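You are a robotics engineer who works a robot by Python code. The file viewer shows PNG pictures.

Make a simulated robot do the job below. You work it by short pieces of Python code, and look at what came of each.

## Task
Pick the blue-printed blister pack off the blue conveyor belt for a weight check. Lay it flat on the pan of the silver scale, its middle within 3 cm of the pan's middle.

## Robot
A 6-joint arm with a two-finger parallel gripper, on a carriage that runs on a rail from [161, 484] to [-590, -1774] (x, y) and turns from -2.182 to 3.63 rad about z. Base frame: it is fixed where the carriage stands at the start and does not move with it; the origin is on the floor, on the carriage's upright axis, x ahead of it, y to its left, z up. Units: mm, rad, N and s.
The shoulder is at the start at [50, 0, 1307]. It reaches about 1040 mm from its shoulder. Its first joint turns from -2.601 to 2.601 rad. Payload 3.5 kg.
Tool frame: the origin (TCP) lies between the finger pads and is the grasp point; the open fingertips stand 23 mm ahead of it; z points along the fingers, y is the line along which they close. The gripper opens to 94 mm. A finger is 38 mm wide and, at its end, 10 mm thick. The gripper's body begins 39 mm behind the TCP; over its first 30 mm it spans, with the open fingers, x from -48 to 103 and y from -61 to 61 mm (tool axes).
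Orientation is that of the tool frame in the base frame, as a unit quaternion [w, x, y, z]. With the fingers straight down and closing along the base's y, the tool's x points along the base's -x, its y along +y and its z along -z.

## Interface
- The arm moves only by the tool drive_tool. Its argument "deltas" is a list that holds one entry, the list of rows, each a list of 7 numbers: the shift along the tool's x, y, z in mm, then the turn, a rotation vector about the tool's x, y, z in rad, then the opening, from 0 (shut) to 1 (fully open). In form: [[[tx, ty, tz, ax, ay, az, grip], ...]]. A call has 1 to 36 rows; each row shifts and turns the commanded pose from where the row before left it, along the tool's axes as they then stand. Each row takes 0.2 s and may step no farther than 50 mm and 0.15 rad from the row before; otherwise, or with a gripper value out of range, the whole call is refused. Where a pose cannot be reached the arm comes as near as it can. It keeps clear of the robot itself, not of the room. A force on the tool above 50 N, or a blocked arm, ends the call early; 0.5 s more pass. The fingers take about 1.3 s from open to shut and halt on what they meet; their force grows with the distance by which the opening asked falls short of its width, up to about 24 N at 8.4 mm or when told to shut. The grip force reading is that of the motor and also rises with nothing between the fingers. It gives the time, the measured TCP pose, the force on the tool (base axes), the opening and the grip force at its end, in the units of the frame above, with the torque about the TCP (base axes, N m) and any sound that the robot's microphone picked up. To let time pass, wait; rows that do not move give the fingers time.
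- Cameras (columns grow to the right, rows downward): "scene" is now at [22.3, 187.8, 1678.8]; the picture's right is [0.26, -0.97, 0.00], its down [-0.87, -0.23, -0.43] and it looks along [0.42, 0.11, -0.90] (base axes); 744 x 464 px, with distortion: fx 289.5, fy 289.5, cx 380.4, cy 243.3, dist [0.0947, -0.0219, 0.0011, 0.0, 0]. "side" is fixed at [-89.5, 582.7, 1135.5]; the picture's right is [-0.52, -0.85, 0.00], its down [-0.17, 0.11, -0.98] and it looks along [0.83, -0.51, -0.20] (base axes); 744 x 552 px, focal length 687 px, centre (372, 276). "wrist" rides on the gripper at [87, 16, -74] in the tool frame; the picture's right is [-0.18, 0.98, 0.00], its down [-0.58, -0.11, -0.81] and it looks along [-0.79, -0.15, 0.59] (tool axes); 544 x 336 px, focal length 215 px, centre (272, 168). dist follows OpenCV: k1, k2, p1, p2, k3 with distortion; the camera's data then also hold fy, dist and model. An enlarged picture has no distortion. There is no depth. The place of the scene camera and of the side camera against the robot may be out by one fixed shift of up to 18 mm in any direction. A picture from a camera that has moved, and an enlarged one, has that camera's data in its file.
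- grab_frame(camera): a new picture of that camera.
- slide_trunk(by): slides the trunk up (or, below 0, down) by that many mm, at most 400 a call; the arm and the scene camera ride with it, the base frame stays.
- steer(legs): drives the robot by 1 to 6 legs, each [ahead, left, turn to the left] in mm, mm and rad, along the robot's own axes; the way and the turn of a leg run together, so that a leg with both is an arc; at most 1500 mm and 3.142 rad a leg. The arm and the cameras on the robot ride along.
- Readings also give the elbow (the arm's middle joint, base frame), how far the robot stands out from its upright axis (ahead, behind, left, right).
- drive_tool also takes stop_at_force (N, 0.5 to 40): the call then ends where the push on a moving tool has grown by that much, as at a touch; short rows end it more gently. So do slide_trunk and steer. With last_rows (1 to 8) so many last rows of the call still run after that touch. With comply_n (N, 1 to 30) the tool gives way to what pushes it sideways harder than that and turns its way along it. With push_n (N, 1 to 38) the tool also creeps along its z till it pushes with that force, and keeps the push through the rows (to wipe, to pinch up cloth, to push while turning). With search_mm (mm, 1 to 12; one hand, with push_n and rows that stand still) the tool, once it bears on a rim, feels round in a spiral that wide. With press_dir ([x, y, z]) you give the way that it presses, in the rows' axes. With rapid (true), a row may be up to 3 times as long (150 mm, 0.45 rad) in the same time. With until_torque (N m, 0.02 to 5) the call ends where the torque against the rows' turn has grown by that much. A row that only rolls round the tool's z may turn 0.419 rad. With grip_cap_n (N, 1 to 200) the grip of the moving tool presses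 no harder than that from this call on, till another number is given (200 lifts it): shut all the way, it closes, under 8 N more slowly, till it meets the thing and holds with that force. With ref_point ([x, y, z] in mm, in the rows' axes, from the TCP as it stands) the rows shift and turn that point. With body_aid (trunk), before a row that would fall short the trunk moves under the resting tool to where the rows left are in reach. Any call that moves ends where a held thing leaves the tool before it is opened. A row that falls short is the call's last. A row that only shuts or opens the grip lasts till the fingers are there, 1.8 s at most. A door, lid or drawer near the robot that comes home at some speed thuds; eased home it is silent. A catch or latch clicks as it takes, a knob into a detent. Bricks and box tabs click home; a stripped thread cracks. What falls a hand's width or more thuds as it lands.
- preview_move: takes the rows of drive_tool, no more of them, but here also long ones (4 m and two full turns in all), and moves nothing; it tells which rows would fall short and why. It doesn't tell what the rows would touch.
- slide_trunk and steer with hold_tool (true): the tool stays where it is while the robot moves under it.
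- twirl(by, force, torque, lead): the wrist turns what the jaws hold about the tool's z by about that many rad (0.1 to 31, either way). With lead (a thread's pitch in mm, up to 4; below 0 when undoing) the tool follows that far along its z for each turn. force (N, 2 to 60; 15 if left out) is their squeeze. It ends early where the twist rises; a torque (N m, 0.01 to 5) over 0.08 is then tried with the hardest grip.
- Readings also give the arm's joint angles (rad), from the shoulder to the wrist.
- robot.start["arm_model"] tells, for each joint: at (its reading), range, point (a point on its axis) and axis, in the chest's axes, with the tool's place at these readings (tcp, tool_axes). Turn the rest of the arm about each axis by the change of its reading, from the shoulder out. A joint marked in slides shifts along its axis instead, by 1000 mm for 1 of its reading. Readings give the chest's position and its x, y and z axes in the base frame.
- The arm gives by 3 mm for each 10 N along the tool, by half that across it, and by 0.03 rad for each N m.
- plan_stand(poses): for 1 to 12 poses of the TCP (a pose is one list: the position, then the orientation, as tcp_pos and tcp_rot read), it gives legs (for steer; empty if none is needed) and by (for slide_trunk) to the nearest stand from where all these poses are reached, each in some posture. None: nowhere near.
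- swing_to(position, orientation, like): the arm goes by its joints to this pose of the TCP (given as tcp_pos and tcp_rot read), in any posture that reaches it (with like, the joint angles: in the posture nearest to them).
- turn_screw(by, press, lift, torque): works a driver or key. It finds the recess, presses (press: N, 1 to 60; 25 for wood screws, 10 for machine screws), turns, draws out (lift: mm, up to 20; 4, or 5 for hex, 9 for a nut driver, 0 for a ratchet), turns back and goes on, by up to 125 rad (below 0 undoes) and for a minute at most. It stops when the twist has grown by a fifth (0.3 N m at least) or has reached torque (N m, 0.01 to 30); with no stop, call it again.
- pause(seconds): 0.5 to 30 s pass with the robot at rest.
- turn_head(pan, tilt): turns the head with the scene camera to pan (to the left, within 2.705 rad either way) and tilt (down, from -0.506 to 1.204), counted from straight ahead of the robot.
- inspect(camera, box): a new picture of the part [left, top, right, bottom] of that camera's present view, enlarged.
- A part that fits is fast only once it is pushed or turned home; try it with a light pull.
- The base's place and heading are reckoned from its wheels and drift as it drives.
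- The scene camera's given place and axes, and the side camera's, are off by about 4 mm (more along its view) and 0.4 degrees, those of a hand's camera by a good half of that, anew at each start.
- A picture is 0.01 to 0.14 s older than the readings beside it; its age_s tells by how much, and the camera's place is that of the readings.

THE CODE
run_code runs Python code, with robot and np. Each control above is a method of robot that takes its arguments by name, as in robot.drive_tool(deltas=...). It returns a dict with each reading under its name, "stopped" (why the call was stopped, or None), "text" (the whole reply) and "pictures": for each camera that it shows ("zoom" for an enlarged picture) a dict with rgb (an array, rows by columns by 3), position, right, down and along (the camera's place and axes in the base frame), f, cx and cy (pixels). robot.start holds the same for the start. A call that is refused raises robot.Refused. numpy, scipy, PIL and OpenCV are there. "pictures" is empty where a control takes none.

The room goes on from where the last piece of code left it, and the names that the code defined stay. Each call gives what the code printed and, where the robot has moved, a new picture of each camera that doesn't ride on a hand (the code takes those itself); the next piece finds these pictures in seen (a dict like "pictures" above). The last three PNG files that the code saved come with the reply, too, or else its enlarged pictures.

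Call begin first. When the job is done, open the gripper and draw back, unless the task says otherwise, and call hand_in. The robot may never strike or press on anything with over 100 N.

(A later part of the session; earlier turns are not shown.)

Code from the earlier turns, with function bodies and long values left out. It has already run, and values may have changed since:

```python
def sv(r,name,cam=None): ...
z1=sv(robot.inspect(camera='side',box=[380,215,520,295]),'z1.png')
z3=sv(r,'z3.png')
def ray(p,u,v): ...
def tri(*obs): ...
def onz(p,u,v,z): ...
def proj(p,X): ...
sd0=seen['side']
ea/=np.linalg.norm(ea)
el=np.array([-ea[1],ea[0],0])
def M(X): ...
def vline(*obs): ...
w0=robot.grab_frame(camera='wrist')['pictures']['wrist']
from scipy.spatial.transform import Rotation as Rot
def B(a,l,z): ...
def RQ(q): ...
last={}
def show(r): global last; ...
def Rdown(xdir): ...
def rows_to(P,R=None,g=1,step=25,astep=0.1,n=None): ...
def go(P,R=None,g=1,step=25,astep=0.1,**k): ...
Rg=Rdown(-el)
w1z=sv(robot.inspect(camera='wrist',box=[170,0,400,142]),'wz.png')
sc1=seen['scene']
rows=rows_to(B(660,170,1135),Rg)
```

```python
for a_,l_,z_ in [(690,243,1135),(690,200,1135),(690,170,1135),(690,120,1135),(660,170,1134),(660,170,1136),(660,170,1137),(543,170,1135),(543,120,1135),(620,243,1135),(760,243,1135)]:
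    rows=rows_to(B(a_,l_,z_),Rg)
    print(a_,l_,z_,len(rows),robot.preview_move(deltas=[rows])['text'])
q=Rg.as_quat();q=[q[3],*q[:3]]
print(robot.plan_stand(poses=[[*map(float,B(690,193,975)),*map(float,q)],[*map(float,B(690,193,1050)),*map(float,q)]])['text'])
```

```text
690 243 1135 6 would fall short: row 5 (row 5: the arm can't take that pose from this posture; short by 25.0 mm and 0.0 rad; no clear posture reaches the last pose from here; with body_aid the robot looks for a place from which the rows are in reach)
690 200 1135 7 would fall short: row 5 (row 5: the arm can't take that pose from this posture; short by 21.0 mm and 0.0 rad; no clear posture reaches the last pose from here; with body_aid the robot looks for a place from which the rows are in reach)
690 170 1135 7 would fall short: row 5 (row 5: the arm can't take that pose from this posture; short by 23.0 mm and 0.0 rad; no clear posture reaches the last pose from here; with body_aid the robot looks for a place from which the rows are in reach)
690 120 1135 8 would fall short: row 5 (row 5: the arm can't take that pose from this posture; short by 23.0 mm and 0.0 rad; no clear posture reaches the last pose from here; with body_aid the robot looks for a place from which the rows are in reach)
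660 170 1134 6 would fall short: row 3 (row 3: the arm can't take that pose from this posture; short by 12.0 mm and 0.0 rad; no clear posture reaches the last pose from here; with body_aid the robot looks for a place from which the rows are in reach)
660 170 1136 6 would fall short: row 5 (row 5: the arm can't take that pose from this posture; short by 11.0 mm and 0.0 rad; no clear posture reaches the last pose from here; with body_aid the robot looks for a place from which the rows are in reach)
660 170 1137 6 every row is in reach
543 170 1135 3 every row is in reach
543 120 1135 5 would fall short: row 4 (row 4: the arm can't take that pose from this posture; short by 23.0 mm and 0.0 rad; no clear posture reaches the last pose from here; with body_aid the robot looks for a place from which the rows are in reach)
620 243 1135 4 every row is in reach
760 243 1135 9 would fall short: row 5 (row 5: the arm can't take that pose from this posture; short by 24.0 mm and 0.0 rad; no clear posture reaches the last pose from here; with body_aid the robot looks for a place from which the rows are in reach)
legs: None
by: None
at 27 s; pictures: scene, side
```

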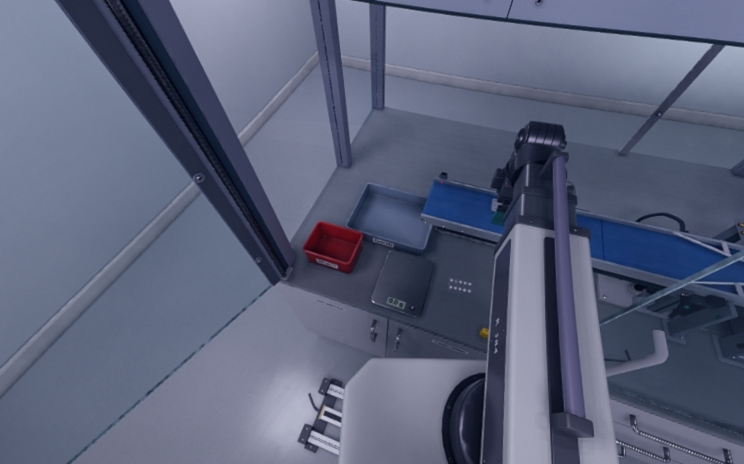

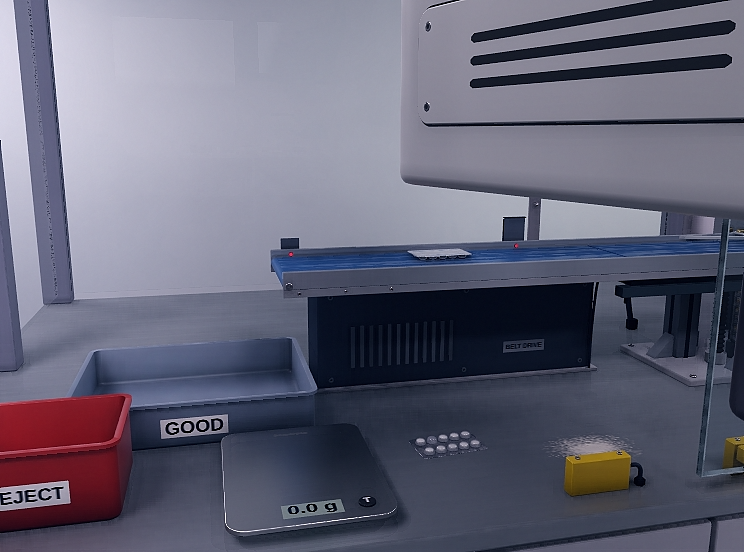

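```python
def gop(a_,l_,R=None,g=1,step=20,**k):
    z=last['tcp_pos'][2];ok=[]
    for dz in np.arange(-2,3.1,0.5):
        rows=rows_to(B(a_,l_,z+dz),R,g,step)
        if 'every row' in robot.preview_move(deltas=[rows])['text']: ok.append(float(dz))
    print('ok dz',ok)
    if not ok: return None
    rows=rows_to(B(a_,l_,z+np.median(ok)),R,g,step)
    r=show(robot.drive_tool(deltas=[rows],**k))
    if 'reach' in r['text']: print(r['text'])
    return r
gop(690,140,Rg)
w2=sv(robot.grab_frame(camera='wrist'),'w.png')
```

```text
ok dz [2.0, 2.5, 3.0]
{'stopped': None, 'clock': 29.8, 'tcp_pos': [697.5, -82.7, 1136.0], 'tcp_rot': [0.001, -0.585, 0.811, -0.002], 'ft_force': [0.2, -0.1, -1.2], 'mean force': None, 'width': 94.0, 'finger_force': 0.1, 'joint angles': [0.442, 0.0, 0.122, 0.122, -0.002, -1.566, -1.686], 'robot x, y, heading': [63.4, 191.1, 0.004]} M [ 688.   141.7 1136. ]
at 30 s; pictures: scene, side, w.png
```

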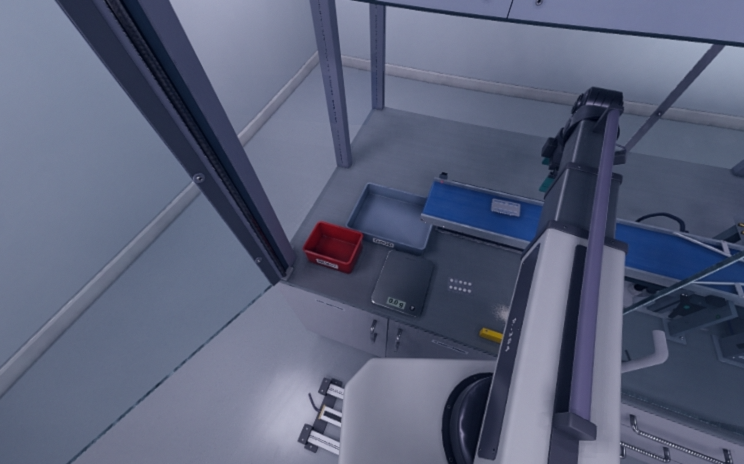

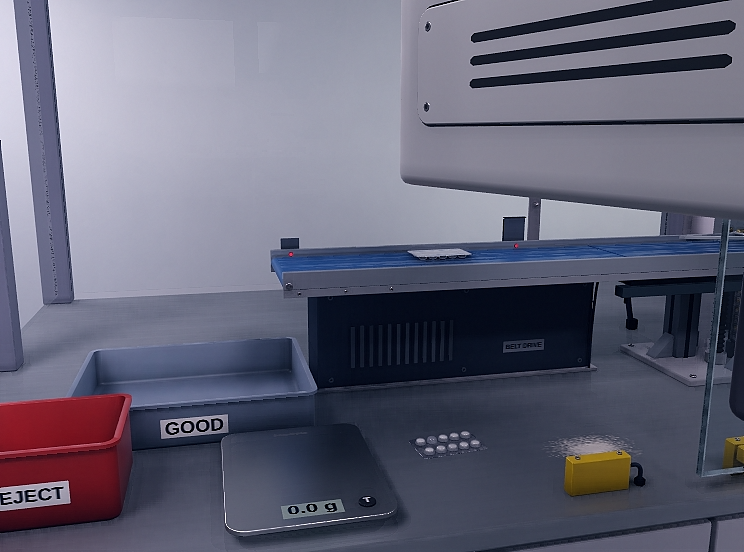

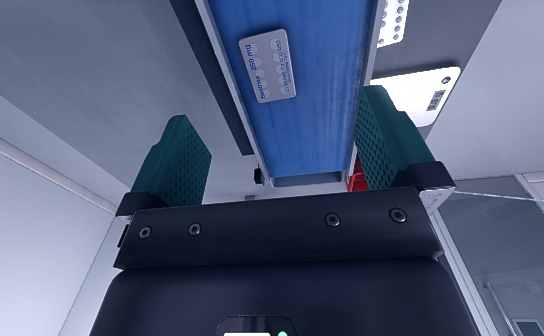

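```python
w2z=sv(robot.inspect(camera='wrist',box=[190,15,345,111]),'w2z.png')
gop(690,185,Rg)
show(robot.slide_trunk(by=-90,stop_at_force=8))
w3=sv(robot.grab_frame(camera='wrist'),'w.png')
w3z=sv(robot.inspect(camera='wrist',box=[150,10,380,152]),'w3z.png')
```

```text
ok dz [-1.5, -1.0, -0.5, 0.0, 0.5, 1.0, 1.5, 2.0, 2.5, 3.0]
{'stopped': None, 'clock': 30.7, 'tcp_pos': [712.5, -40.4, 1134.8], 'tcp_rot': [-0.001, -0.584, 0.812, 0.002], 'ft_force': [0.6, -0.3, 0.4], 'mean force': None, 'width': 94.0, 'finger_force': 0.0, 'joint angles': [0.375, 0.0, 0.122, 0.122, 0.0, -1.576, -1.618], 'robot x, y, heading': [63.4, 191.1, 0.004]} M [ 688.8  186.5 1134.8]
{'stopped': None, 'clock': 36.9, 'tcp_pos': [712.4, -42.4, 1046.0], 'tcp_rot': [-0.001, -0.584, 0.812, 0.003], 'ft_force': [-0.5, 0.3, 0.5], 'mean force': None, 'width': 94.0, 'finger_force': 0.0, 'joint angles': [0.375, 0.0, 0.122, 0.122, 0.002, -1.576, -1.62], 'robot x, y, heading': [63.4, 191.1, 0.004]} M [ 689.4  184.6 1046. ]
at 37 s; pictures: scene, side, w2z.png, w.png, w3z.png
```

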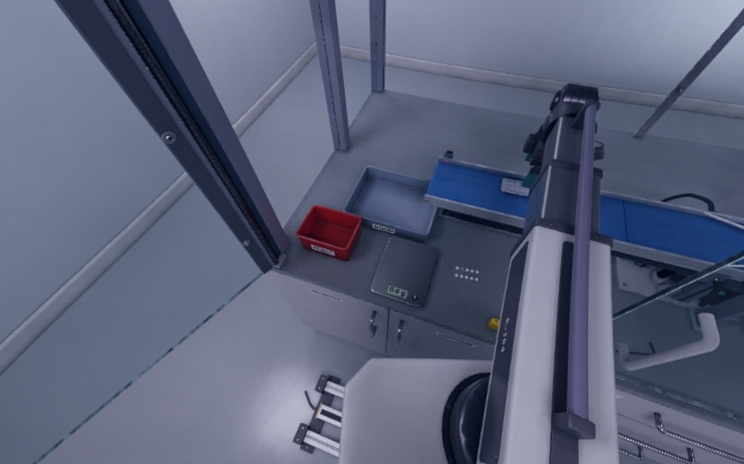

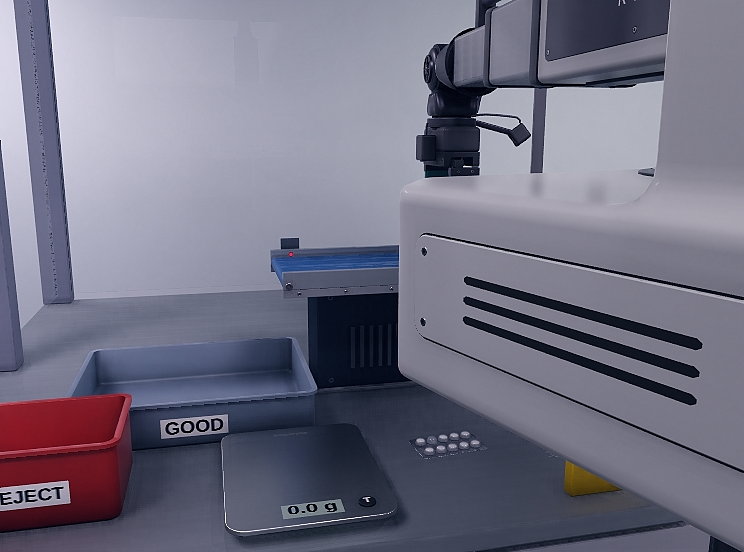

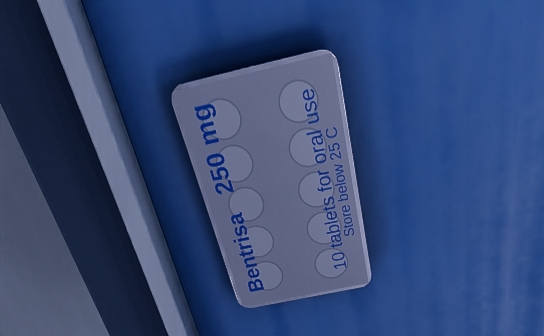

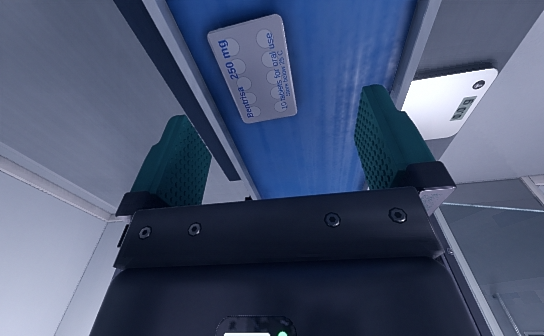

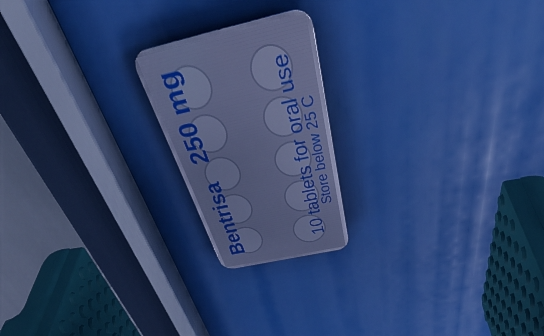

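```python
c2=[(169,86),(334,47),(374,285),(242,310)];c3=[(133,51),(310,7),(350,249),(223,270)]
for u,v in zip(c2,c3):
    X,e=tri((w2z,*u),(w3z,*v));print(M(X),e,M(onz(w2z,*u,959.5)),M(onz(w3z,*v,959.5)))
for u,v in [((296,101),(270,67)),((267,275),(248,239))]:
    X,e=tri((w2z,*u),(w3z,*v));print(M(X),e)
print('with side')
for s_,v in zip([(420,241),(492,272),(197,287),(145,255)],c3):
    X,e=tri((z1,*s_),(w3z,*v));print(M(X),e)
for z in (953,965):
    print(z,[M(onz(w3z,*uv,z)) for uv in [(47,0),(208,336)]],[M(onz(w2z,*uv,z)) for uv in [(81,0),(200,336)]])
sv(robot.inspect(camera='wrist',box=[160,20,260,82]),'r.png');
```

```text
[726.7 150.7 955.8] [0.0, 0.0] [725.8 149.3 959.5] [725.4 149.6 959.5]
[674.3 151.4 950.6] [0.1, 0.1] [673.9 148.1 959.5] [674.1 148.5 959.5]
[670.6 230.  963.2] [0.4, 0.4] [670.1 232.6 959.5] [671.  233.2 959.5]
[722.8 231.9 962.6] [0.5, 0.5] [723.1 234.5 959.5] [724.1 234.2 959.5]
[688.  161.5 958.3] [0.1, 0.1]
[710.1 221.4 958.3] [0.0, 0.0]
with side
[725.7 150.3 960.1] [1.0, 1.0]
[674.2 148.7 959.9] [0.4, 0.4]
[671.4 234.9 959.1] [1.2, 1.2]
[724.4 234.8 959.5] [0.6, 0.6]
953 [array([745.4, 135.3, 953. ]), array([746.4, 280.7, 953. ])] [array([745.3, 124.6, 953. ]), array([745.1, 248.9, 953. ])]
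965 [array([740.1, 132.5, 965. ]), array([741. , 267.4, 965. ])] [array([741.8, 121.2, 965. ]), array([741.6, 239.7, 965. ])]
at 37 s; pictures: r.png
```

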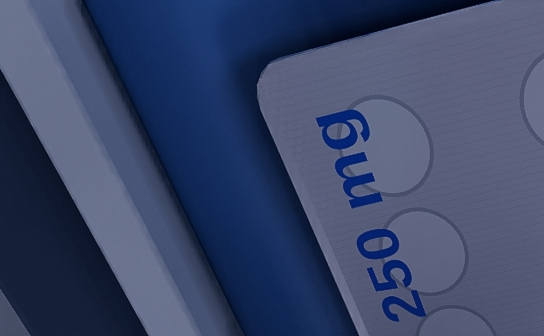

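```python
Rp=Rot.from_rotvec([0,0,np.radians(1.5)])*Rg
g0=62/94
gop(698.7,191.4,Rp,g=g0)
show(robot.drive_tool(deltas=[[[0,0,0,0,0,0,g0]]*3]))
show(robot.slide_trunk(by=-48,stop_at_force=4))
print(RQ(last['tcp_rot']).as_matrix().T@np.c_[ea,el,[0,0,1]])
w4=sv(robot.grab_frame(camera='wrist'),'w.png')
w4z=sv(robot.inspect(camera='wrist',box=[140,30,400,190]),'w4z.png')
```

```text
ok dz [-2.0, -1.5, -1.0, -0.5, 0.0, 0.5, 1.0, 1.5, 2.0]
{'stopped': None, 'clock': 37.7, 'tcp_pos': [723.3, -38.2, 1045.3], 'tcp_rot': [0.0, -0.596, 0.803, -0.004], 'ft_force': [1.0, 0.3, -0.8], 'mean force': None, 'width': 61.8, 'finger_force': 0.0, 'joint angles': [0.363, 0.0, 0.126, 0.126, -0.003, -1.564, -1.637], 'robot x, y, heading': [63.4, 191.1, 0.004]} M [ 698.4  192.  1045.3]
{'stopped': None, 'clock': 38.4, 'tcp_pos': [723.1, -38.3, 1045.3], 'tcp_rot': [0.0, -0.596, 0.803, -0.004], 'ft_force': [0.1, -0.1, 0.3], 'mean force': [-0.16, 0.28, 0.29], 'width': 61.8, 'finger_force': 0.1, 'joint angles': [0.363, 0.0, 0.126, 0.126, -0.003, -1.564, -1.637], 'robot x, y, heading': [63.4, 191.1, 0.004]} M [ 698.2  191.9 1045.3]
{'stopped': None, 'clock': 42.0, 'tcp_pos': [723.2, -37.9, 995.9], 'tcp_rot': [0.0, -0.596, 0.803, -0.004], 'ft_force': [-0.1, -0.4, 0.5], 'mean force': None, 'width': 61.8, 'finger_force': 0.0, 'joint angles': [0.363, 0.0, 0.126, 0.126, -0.003, -1.564, -1.637], 'robot x, y, heading': [63.4, 191.1, 0.004]} M [698.2 192.3 995.9]
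[[ 0.02727307 -0.99961665  0.0047678 ]
 [-0.99960655 -0.02730343 -0.00642374]
 [ 0.00655145 -0.00459073 -0.999968  ]]
at 42 s; pictures: scene, side, w.png, w4z.png
```

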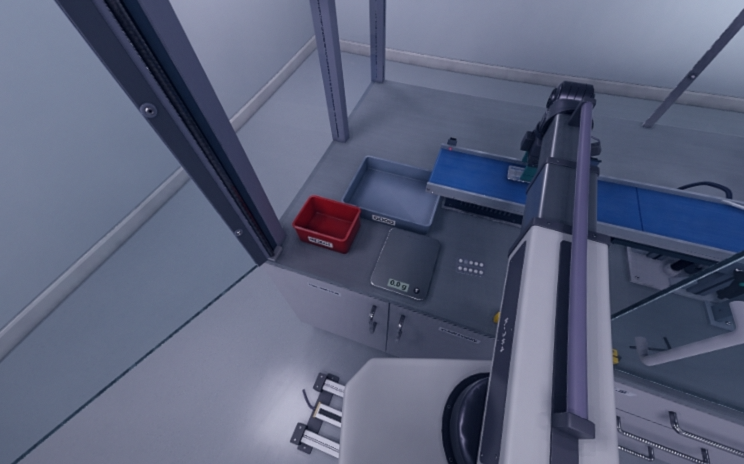

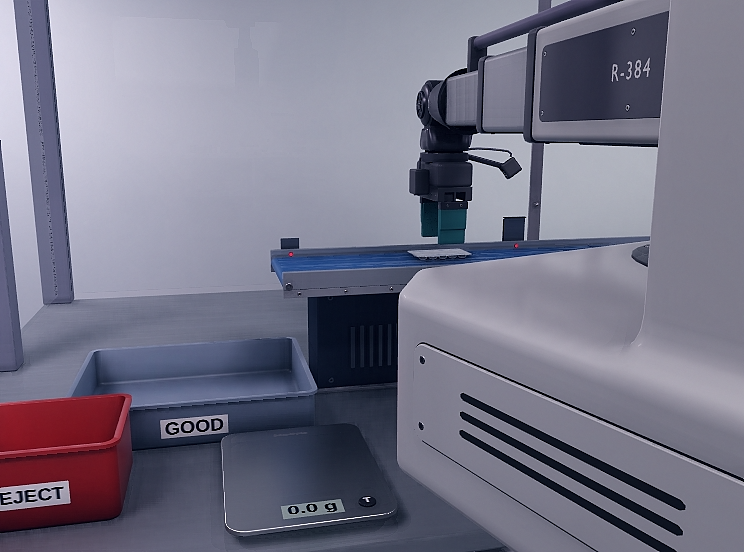

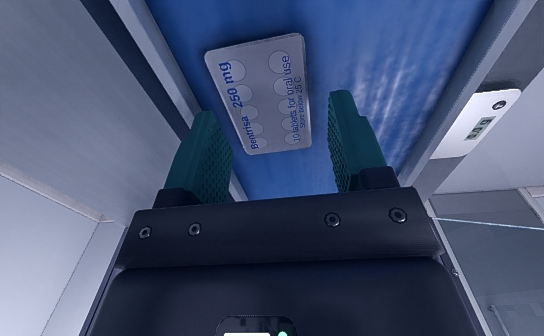

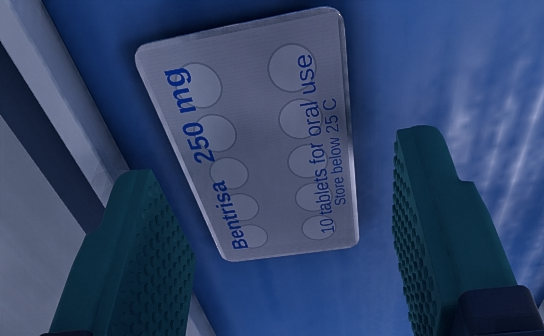

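```python
def T2B(t): return np.array(last['tcp_pos'])+RQ(last['tcp_rot']).apply(t)
def B2T(X): return RQ(last['tcp_rot']).inv().apply(np.array(X)-np.array(last['tcp_pos'])).round(1)
for t in [(19,31,23),(19,41,23),(19,-31,23),(19,-41,23)]: print(t,proj(w4z,T2B(t)))
c4=[(132,48),(341,4),(360,247),(223,263)]
for u,v in zip(c4,c3):
    X=onz(w4z,*u,959.5);print(M(X),B2T(X),M(tri((w4z,*u),(w3z,*v))[0]))
zt=T2B((19,0,23))[2]
for uv in [(152,169),(120,172),(396,129),(436,125)]: print(B2T(onz(w4z,*uv,zt)))
sz=sv(robot.inspect(camera='side',box=[380,190,504,282]),'sz.png')
```

```text
(19, 31, 23) [381.3 127.3]
(19, 41, 23) [422.7 120.7]
(19, -31, 23) [146.9 164.5]
(19, -41, 23) [112.4 170. ]
[726.5 150.2 959.5] [ 42.7 -26.9  36.8] [722.1 145.8 970.1]
[675.8 148.1 959.5] [43.3 23.8 36.5] [674.7 153.3 945.9]
[672.2 231.7 959.5] [-40.3  25.1  36. ] [671.3 238.7 953.3]
[725.1 233.3 959.5] [-40.4 -27.8  36.4] [725.7 236.8 956.4]
[ 17.2 -30.4  23.2]
[ 17.8 -39.4  23.2]
[18.  34.6 22.8]
[17.4 44.3 22.7]
at 42 s; pictures: sz.png
```

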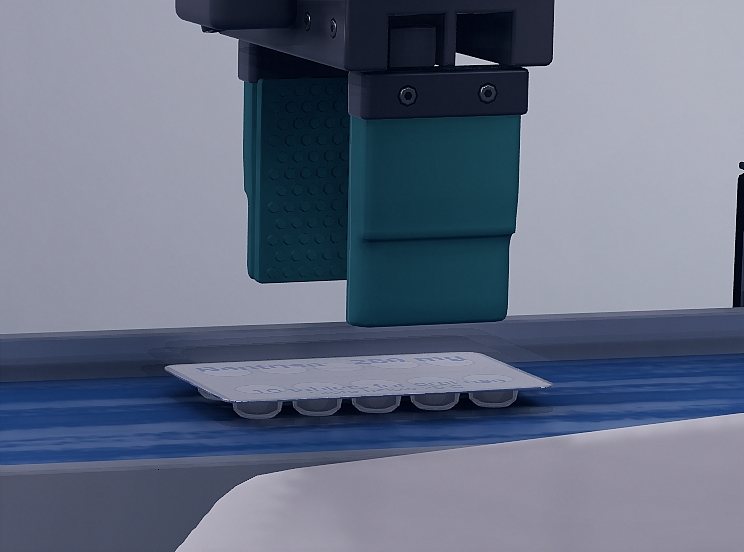

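```python
show(robot.drive_tool(deltas=[[[0,-3,0,0,0,0,g0],[0,0,0,0,0,0,g0]]]))
show(robot.slide_trunk(by=-14,stop_at_force=2.5))
w5z=sv(robot.inspect(camera='wrist',box=[140,30,400,190]),'w5z.png')
sz=sv(robot.inspect(camera='side',box=[380,190,504,282]),'sz.png')
```

```text
{'stopped': None, 'clock': 42.5, 'tcp_pos': [726.1, -39.5, 997.4], 'tcp_rot': [0.0, -0.596, 0.803, -0.004], 'ft_force': [0.4, 0.1, 0.8], 'mean force': None, 'width': 61.8, 'finger_force': 0.1, 'joint angles': [0.363, 0.0, 0.127, 0.127, -0.003, -1.564, -1.637], 'robot x, y, heading': [63.4, 191.1, 0.004]} M [701.5 191.7 997.4]
{'stopped': None, 'clock': 43.9, 'tcp_pos': [725.3, -39.5, 982.4], 'tcp_rot': [0.0, -0.596, 0.803, -0.004], 'ft_force': [-0.3, -0.2, -1.1], 'mean force': None, 'width': 61.8, 'finger_force': 0.0, 'joint angles': [0.363, 0.0, 0.126, 0.126, -0.003, -1.564, -1.637], 'robot x, y, heading': [63.4, 191.1, 0.004]} M [700.7 191.4 982.4]
at 44 s; pictures: scene, side, w5z.png, sz.png
```

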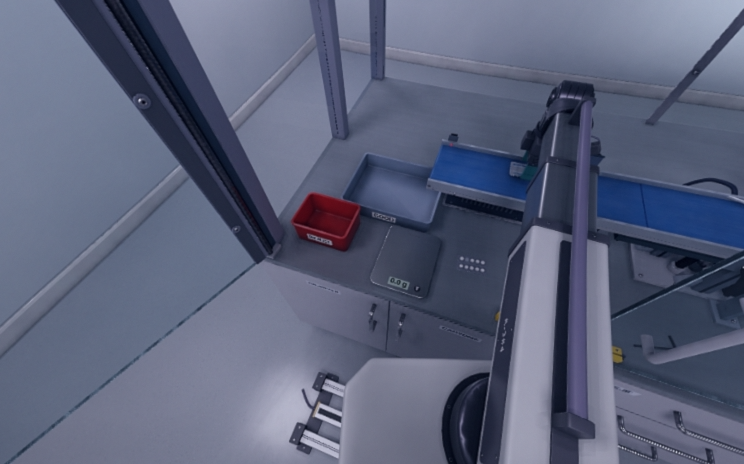

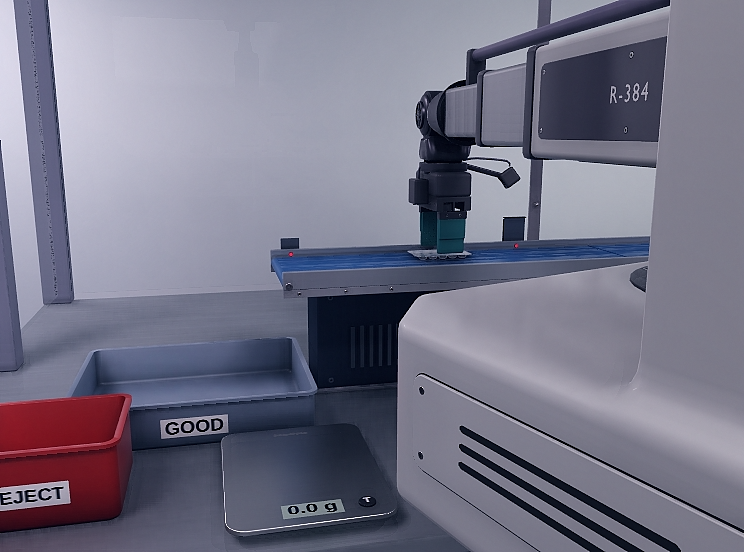

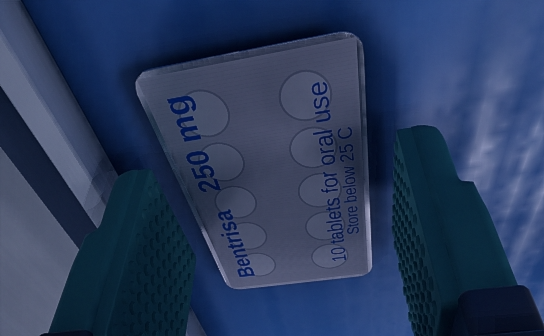

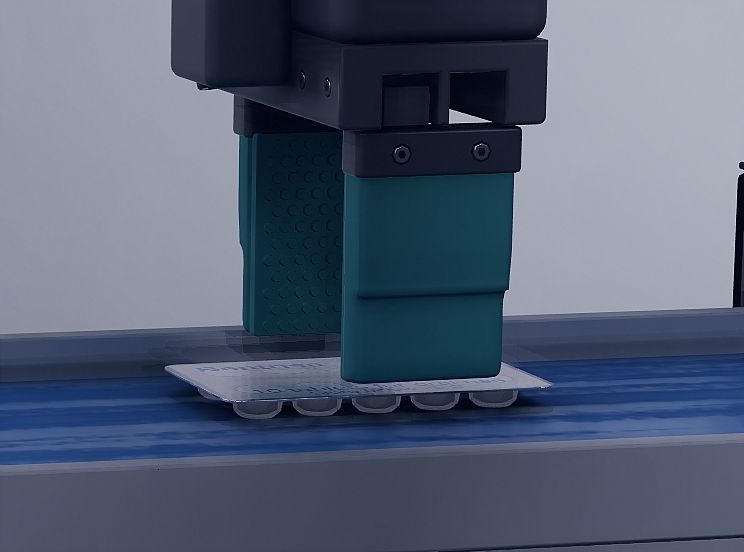

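```python
c5=[(132,74),(360,29),(373,275),(229,290)]
for z in (950,953,956,959.5):
    print('z',z)
    for p,cc in [(w2z,c2),(w3z,c3),(w4z,c4),(w5z,c5)]:
        X=np.array([M(onz(p,*u,z)) for u in cc])
        print('  ',X.mean(0).round(1),'L',round((np.linalg.norm(X[0]-X[3])+np.linalg.norm(X[1]-X[2]))/2,1),'W',round((np.linalg.norm(X[0]-X[1])+np.linalg.norm(X[3]-X[2]))/2,1))
    print('  tool',[B2T(onz(w5z,*u,z)) for u in c5])
for t in [(19,31,23),(-19,31,23),(19,41,23),(-19,41,23),(19,-31,23),(-19,-31,23)]: print(t,proj(sz,T2B(t)))
print(tri((sz,502,377),(w5z,438,126)),B2T(tri((sz,502,377),(w5z,438,126))[0]))
```

```text
z 950
   [699.4 196.4 950. ] L 88.2 W 54.4
   [700.3 197.  950. ] L 89.6 W 55.3
   [701.4 198.3 950. ] L 90.3 W 56.3
   [700.7 196.4 950. ] L 90.5 W 56.1
  tool [array([ 39.9, -27.8,  32.8]), array([40.2, 27.3, 32.4]), array([-50.5,  28.9,  32. ]), array([-50.2, -28.2,  32.3])]
z 953
   [699.  194.7 953. ] L 87.1 W 53.8
   [699.8 195.2 953. ] L 88.1 W 54.3
   [700.9 195.9 953. ] L 88.2 W 54.9
   [700.3 193.8 953. ] L 88.0 W 54.5
  tool [array([ 41.2, -26.5,  29.8]), array([41.6, 27. , 29.4]), array([-46.6,  28.6,  29. ]), array([-46.4, -26.9,  29.4])]
z 956
   [698.6 193.  956. ] L 86.2 W 53.2
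   [699.2 193.4 956. ] L 86.5 W 53.4
   [700.5 193.6 956. ] L 85.9 W 53.5
   [699.8 191.2 956. ] L 85.4 W 53.0
  tool [array([ 42.6, -25.3,  26.8]), array([43. , 26.7, 26.4]), array([-42.7,  28.3,  26. ]), array([-42.4, -25.6,  26.4])]
z 959.5
   [698.2 191.1 959.5] L 84.9 W 52.5
   [698.6 191.4 959.5] L 84.7 W 52.2
   [699.9 190.8 959.5] L 83.4 W 51.8
   [699.4 188.  959.5] L 82.4 W 51.2
  tool [array([ 44.2, -23.8,  23.3]), array([44.6, 26.4, 22.9]), array([-38.1,  27.9,  22.5]), array([-37.9, -24.2,  22.9])]
(19, 31, 23) [475.3 395.2]
(-19, 31, 23) [329.  402.9]
(19, 41, 23) [490.8 402.4]
(-19, 41, 23) [343.2 410.3]
(19, -31, 23) [385.5 353.4]
(-19, -31, 23) [246.4 360.3]
(array([678.3, -48.2, 965.2]), [0.8, 0.8]) [21.9 42.6 17. ]
at 44 s; pictures: none, as the robot has not moved
```

```python
show(robot.slide_trunk(by=-7,stop_at_force=2.5))
show(robot.pause(seconds=0.5))
w6z=sv(robot.inspect(camera='wrist',box=[140,30,400,190]),'w6z.png')
sz=sv(robot.inspect(camera='side',box=[380,190,504,282]),'sz.png')
```

```text
{'stopped': None, 'clock': 44.9, 'tcp_pos': [726.7, -39.7, 976.0], 'tcp_rot': [0.0, -0.596, 0.803, -0.004], 'ft_force': [-0.1, 0.8, -0.9], 'mean force': None, 'width': 61.8, 'finger_force': 0.0, 'joint angles': [0.365, 0.0, 0.127, 0.127, -0.003, -1.564, -1.637], 'robot x, y, heading': [63.4, 191.1, 0.004]} M [702.1 191.7 976. ]
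{'stopped': None, 'clock': 45.4, 'tcp_pos': [726.7, -39.6, 976.3], 'tcp_rot': [0.0, -0.596, 0.803, -0.004], 'ft_force': [-0.3, 1.0, -0.4], 'mean force': [-0.01, 0.19, 0.13], 'width': 61.8, 'finger_force': 0.0, 'joint angles': [0.365, 0.0, 0.127, 0.127, -0.003, -1.564, -1.637], 'robot x, y, heading': [63.4, 191.1, 0.004]} M [702.1 191.8 976.3]
at 45 s; pictures: scene, side, w6z.png, sz.png
```

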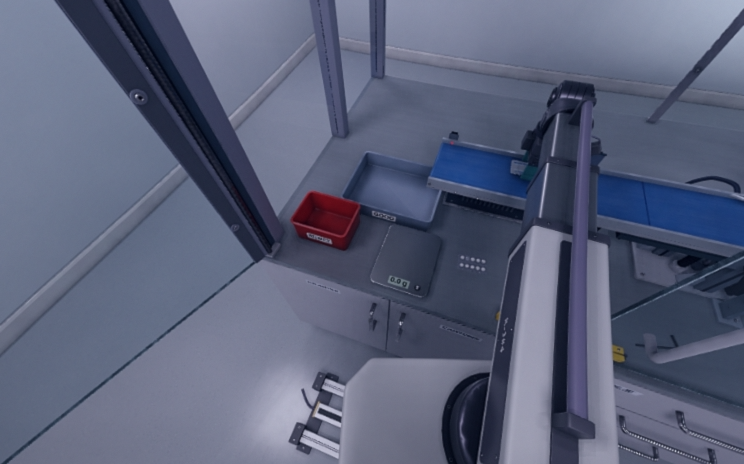

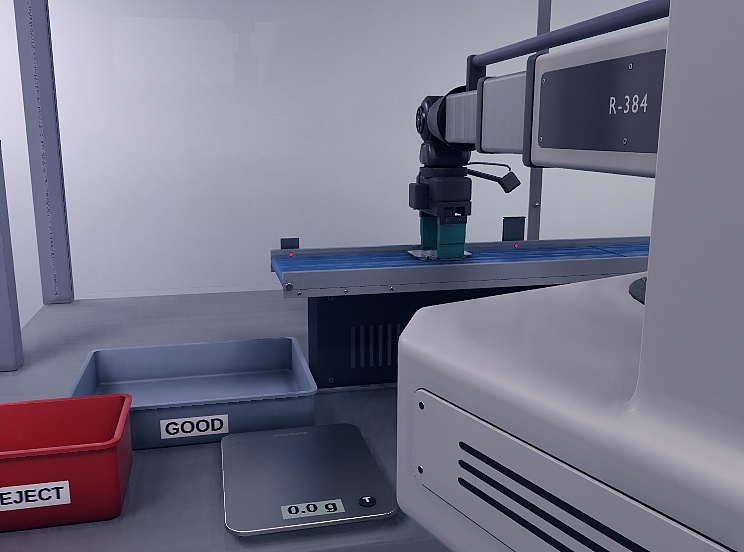

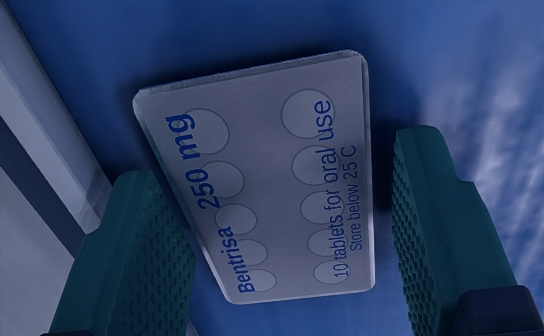

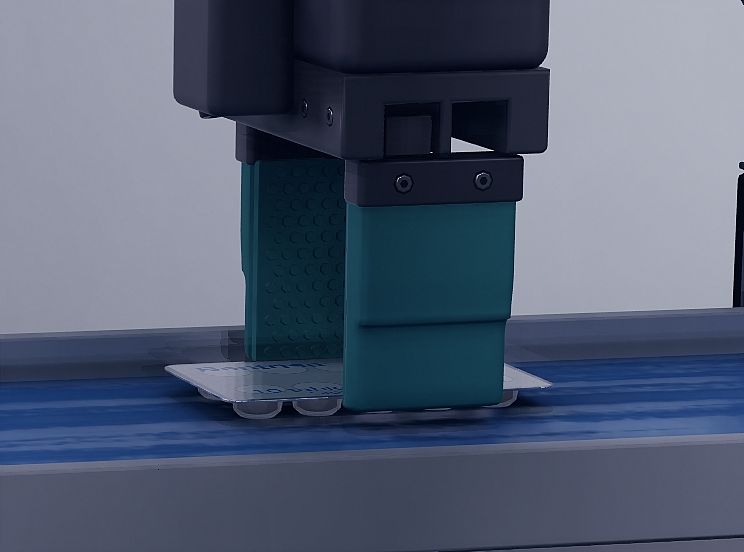

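```python
show(robot.slide_trunk(by=-3,stop_at_force=2))
show(robot.pause(seconds=0.6))
sz=sv(robot.inspect(camera='side',box=[380,190,504,282]),'sz.png')
```

```text
{'stopped': None, 'clock': 46.3, 'tcp_pos': [725.8, -40.2, 973.3], 'tcp_rot': [0.0, -0.596, 0.803, -0.004], 'ft_force': [-0.8, 0.2, -0.3], 'mean force': None, 'width': 61.8, 'finger_force': 0.1, 'joint angles': [0.365, 0.0, 0.127, 0.127, -0.003, -1.564, -1.637], 'robot x, y, heading': [63.4, 191.1, 0.004]} M [701.4 190.9 973.3]
{'stopped': None, 'clock': 46.9, 'tcp_pos': [725.8, -40.2, 973.5], 'tcp_rot': [0.0, -0.596, 0.803, -0.004], 'ft_force': [-0.7, -0.9, 0.3], 'mean force': [-0.39, -0.18, 0.11], 'width': 61.8, 'finger_force': 0.1, 'joint angles': [0.365, 0.0, 0.127, 0.127, -0.003, -1.564, -1.637], 'robot x, y, heading': [63.4, 191.1, 0.004]} M [701.4 190.9 973.5]
at 47 s; pictures: scene, side, sz.png
```

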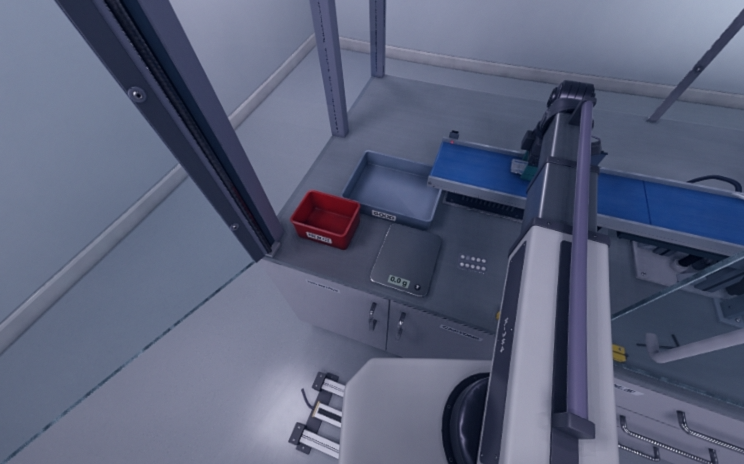

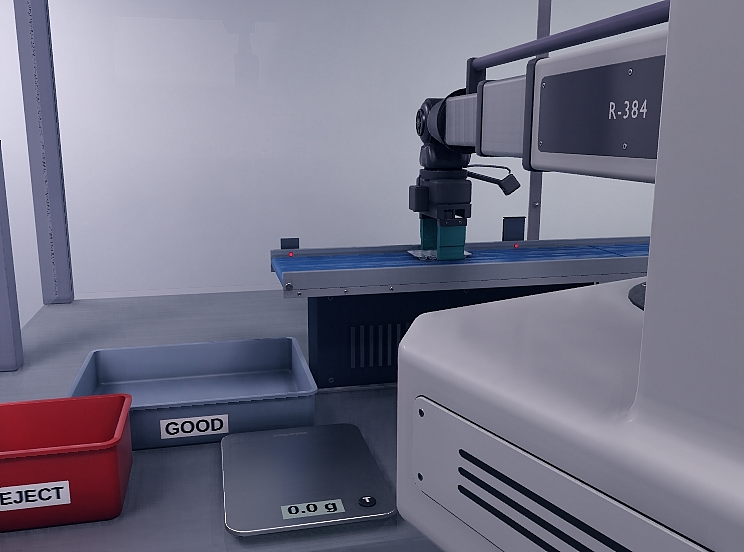

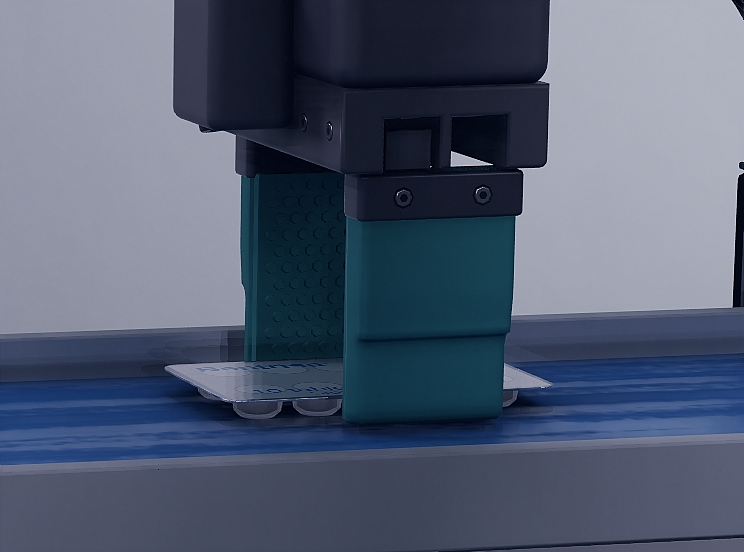

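```python
r=show(robot.drive_tool(deltas=[[[0,0,0,0,0,0,0]]*3],grip_cap_n=5))
print(r['text'])
w7z=sv(robot.inspect(camera='wrist',box=[140,30,400,190]),'w7z.png')
sz=sv(robot.inspect(camera='side',box=[380,190,504,282]),'sz.png')
```

```text
{'stopped': None, 'clock': 48.6, 'tcp_pos': [725.8, -40.2, 973.5], 'tcp_rot': [0.0, -0.596, 0.803, -0.004], 'ft_force': [0.8, 0.0, 0.2], 'mean force': [0.08, 0.06, 0.09], 'width': 53.7, 'finger_force': 4.4, 'joint angles': [0.365, 0.0, 0.127, 0.127, -0.003, -1.564, -1.637], 'robot x, y, heading': [63.4, 191.1, 0.004]} M [701.4 190.9 973.5]
clock: 48.6
tcp_pos: [725.8, -40.2, 973.5]
tcp_rot: [0.0, -0.596, 0.803, -0.004]
ft_force: [0.8, 0.0, 0.2]
mean force: [0.08, 0.06, 0.09]
moment: [-0.05, 0.0, -0.01]
width: 53.7
finger_force: 4.4
joint angles: [0.365, 0.0, 0.127, 0.127, -0.003, -1.564, -1.637]
elbow: [631.6, -4.3, 1145.7]
joints allow a turn about the tool's z of: [4.538, -1.222]
trunk travel left (down, up): [-670.0, 300.0]
robot x, y, heading: [63.4, 191.1, 0.004]
stands out: [715.0, 844.0, 531.0, 2200.0]
chest position: [63.4, 189.6, 1144.2]
chest axes: [[1.0, 0.0043, 0.0], [-0.0043, 1.0, 0.0], [0.0, 0.0, 1.0]]
head pan, tilt: [0.002, 1.0]
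at 49 s; pictures: scene, side, w7z.png, sz.png
```

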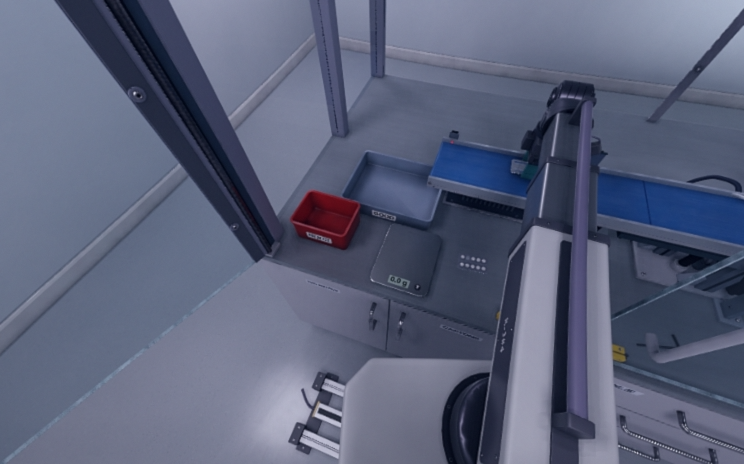

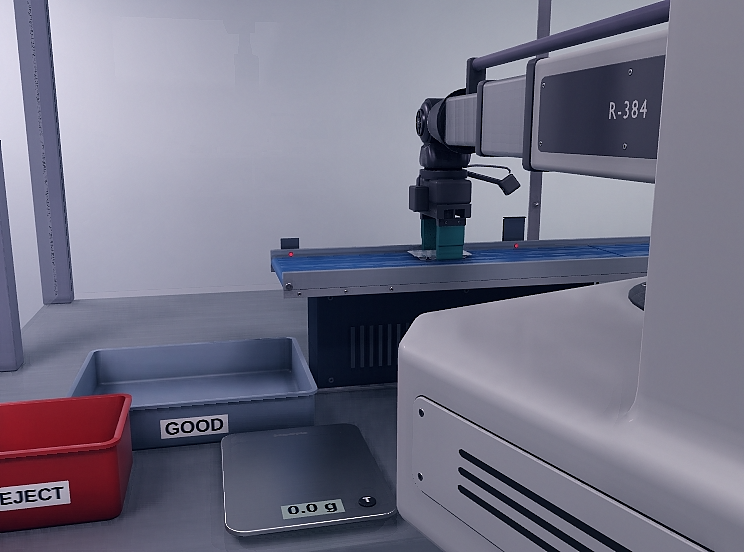

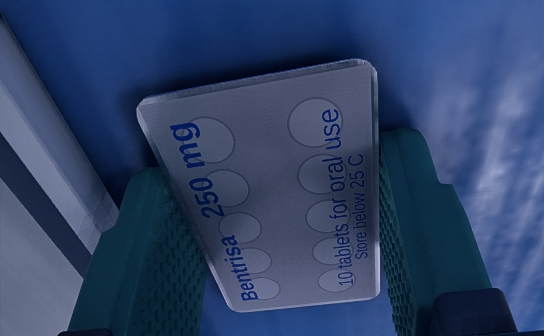

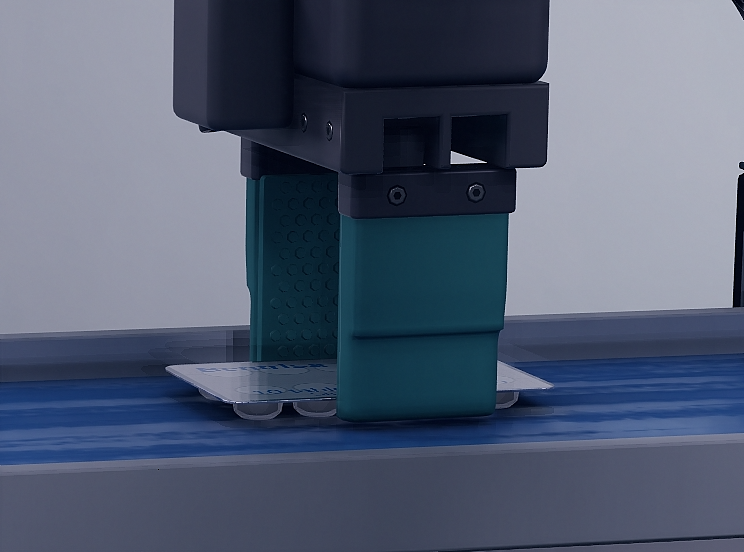

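```python
show(robot.slide_trunk(by=50,stop_at_force=6))
w8z=sv(robot.inspect(camera='wrist',box=[140,30,400,190]),'w8z.png')
```

```text
{'stopped': None, 'clock': 52.2, 'tcp_pos': [725.3, -41.1, 1022.6], 'tcp_rot': [0.0, -0.596, 0.803, -0.004], 'ft_force': [-0.3, -0.7, -0.4], 'mean force': None, 'width': 53.7, 'finger_force': 4.6, 'joint angles': [0.365, 0.0, 0.127, 0.127, -0.003, -1.564, -1.637], 'robot x, y, heading': [63.4, 191.1, 0.004]} M [ 701.2  189.9 1022.6]
at 52 s; pictures: scene, side, w8z.png
```

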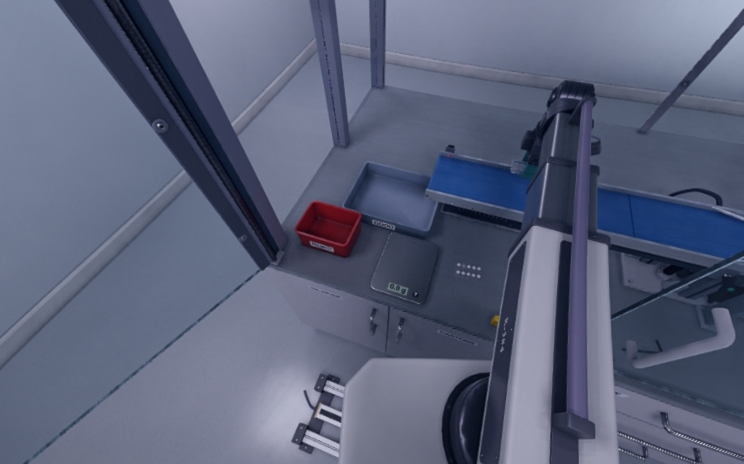

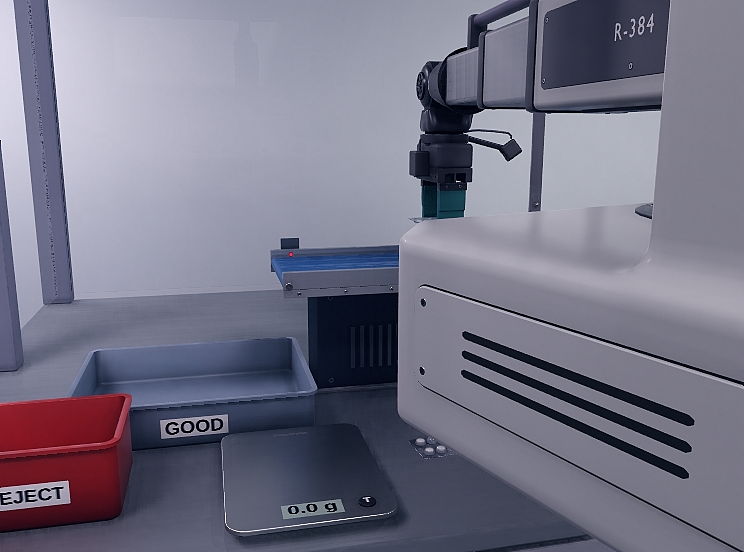

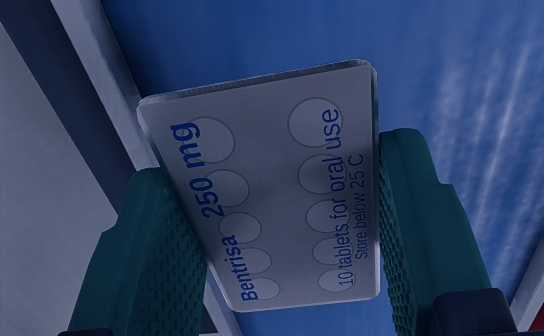

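```python
gop(436,440,Rg,g=0,step=14)
sc2=sv(robot.grab_frame(camera='scene'),'sc.png')
cz=last['chest position'][2]
for uv in [(372,358),(345,388),(480,358)]: print(M(onz(sc2,*uv,cz-110)))
w9=sv(robot.grab_frame(camera='wrist'),'w.png')
print(last['text'])
```

```text
ok dz [-2.0, -1.5, -1.0, -0.5]
{'stopped': None, 'clock': 58.2, 'tcp_pos': [552.3, 280.2, 1022.3], 'tcp_rot': [0.001, -0.586, 0.81, 0.002], 'ft_force': [-0.7, -0.3, -1.4], 'mean force': None, 'width': 53.7, 'finger_force': 4.3, 'joint angles': [-0.194, 0.0, 0.024, 0.024, 0.005, -1.571, -1.052], 'robot x, y, heading': [63.4, 191.1, 0.004]} M [ 435.6  440.2 1022.3]
[  68.   417.7 1084.6]
[  16.1  442.1 1084.6]
[ 124.4  256.9 1084.6]
clock: 58.2
tcp_pos: [552.3, 280.2, 1022.3]
tcp_rot: [0.001, -0.586, 0.81, 0.002]
ft_force: [-0.7, -0.3, -1.4]
moment: [0.01, -0.01, 0.02]
width: 53.7
finger_force: 4.3
joint angles: [-0.194, 0.0, 0.024, 0.024, 0.005, -1.571, -1.052]
elbow: [453.2, 260.6, 1196.3]
joints allow a turn about the tool's z of: [4.014, -1.92]
trunk travel left (down, up): [-720.0, 250.0]
robot x, y, heading: [63.4, 191.1, 0.004]
stands out: [543.0, 844.0, 531.0, 2200.0]
chest position: [63.0, 190.7, 1194.6]
chest axes: [[1.0, 0.0043, 0.0], [-0.0043, 1.0, 0.0], [0.0, 0.0, 1.0]]
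head pan, tilt: [0.002, 1.0]
at 58 s; pictures: scene, side, sc.png, w.png
```

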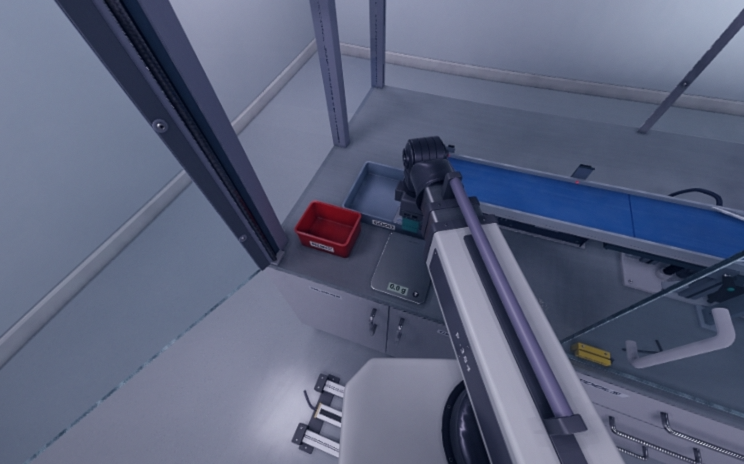

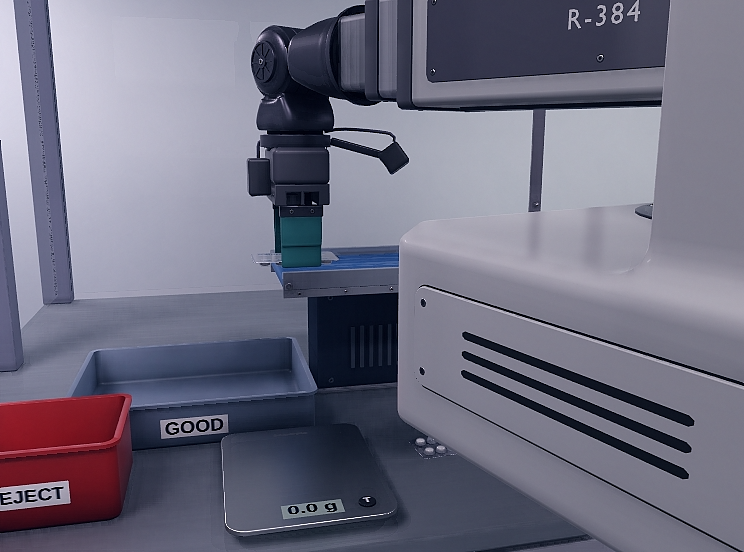

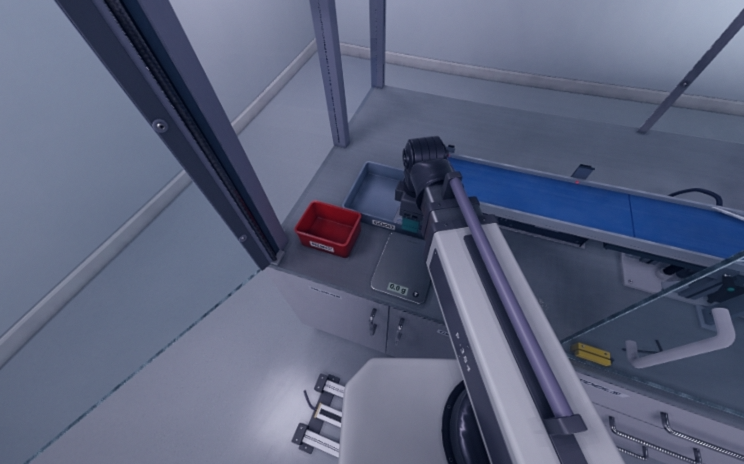

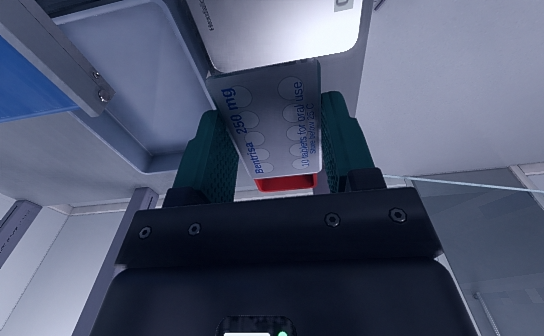

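```python
show(robot.slide_trunk(by=-205,stop_at_force=4))
w10=sv(robot.grab_frame(camera='wrist'),'w.png')
sz=sv(robot.inspect(camera='side',box=[200,390,418,552]),'sz.png')
```

```text
{'stopped': None, 'clock': 71.4, 'tcp_pos': [552.5, 278.3, 820.6], 'tcp_rot': [0.001, -0.586, 0.81, 0.003], 'ft_force': [0.2, -0.3, -0.3], 'mean force': None, 'width': 53.7, 'finger_force': 4.5, 'joint angles': [-0.194, 0.0, 0.024, 0.024, 0.005, -1.571, -1.052], 'robot x, y, heading': [63.4, 191.1, 0.004]} M [436.4 438.4 820.6]
at 71 s; pictures: scene, side, w.png, sz.png
```

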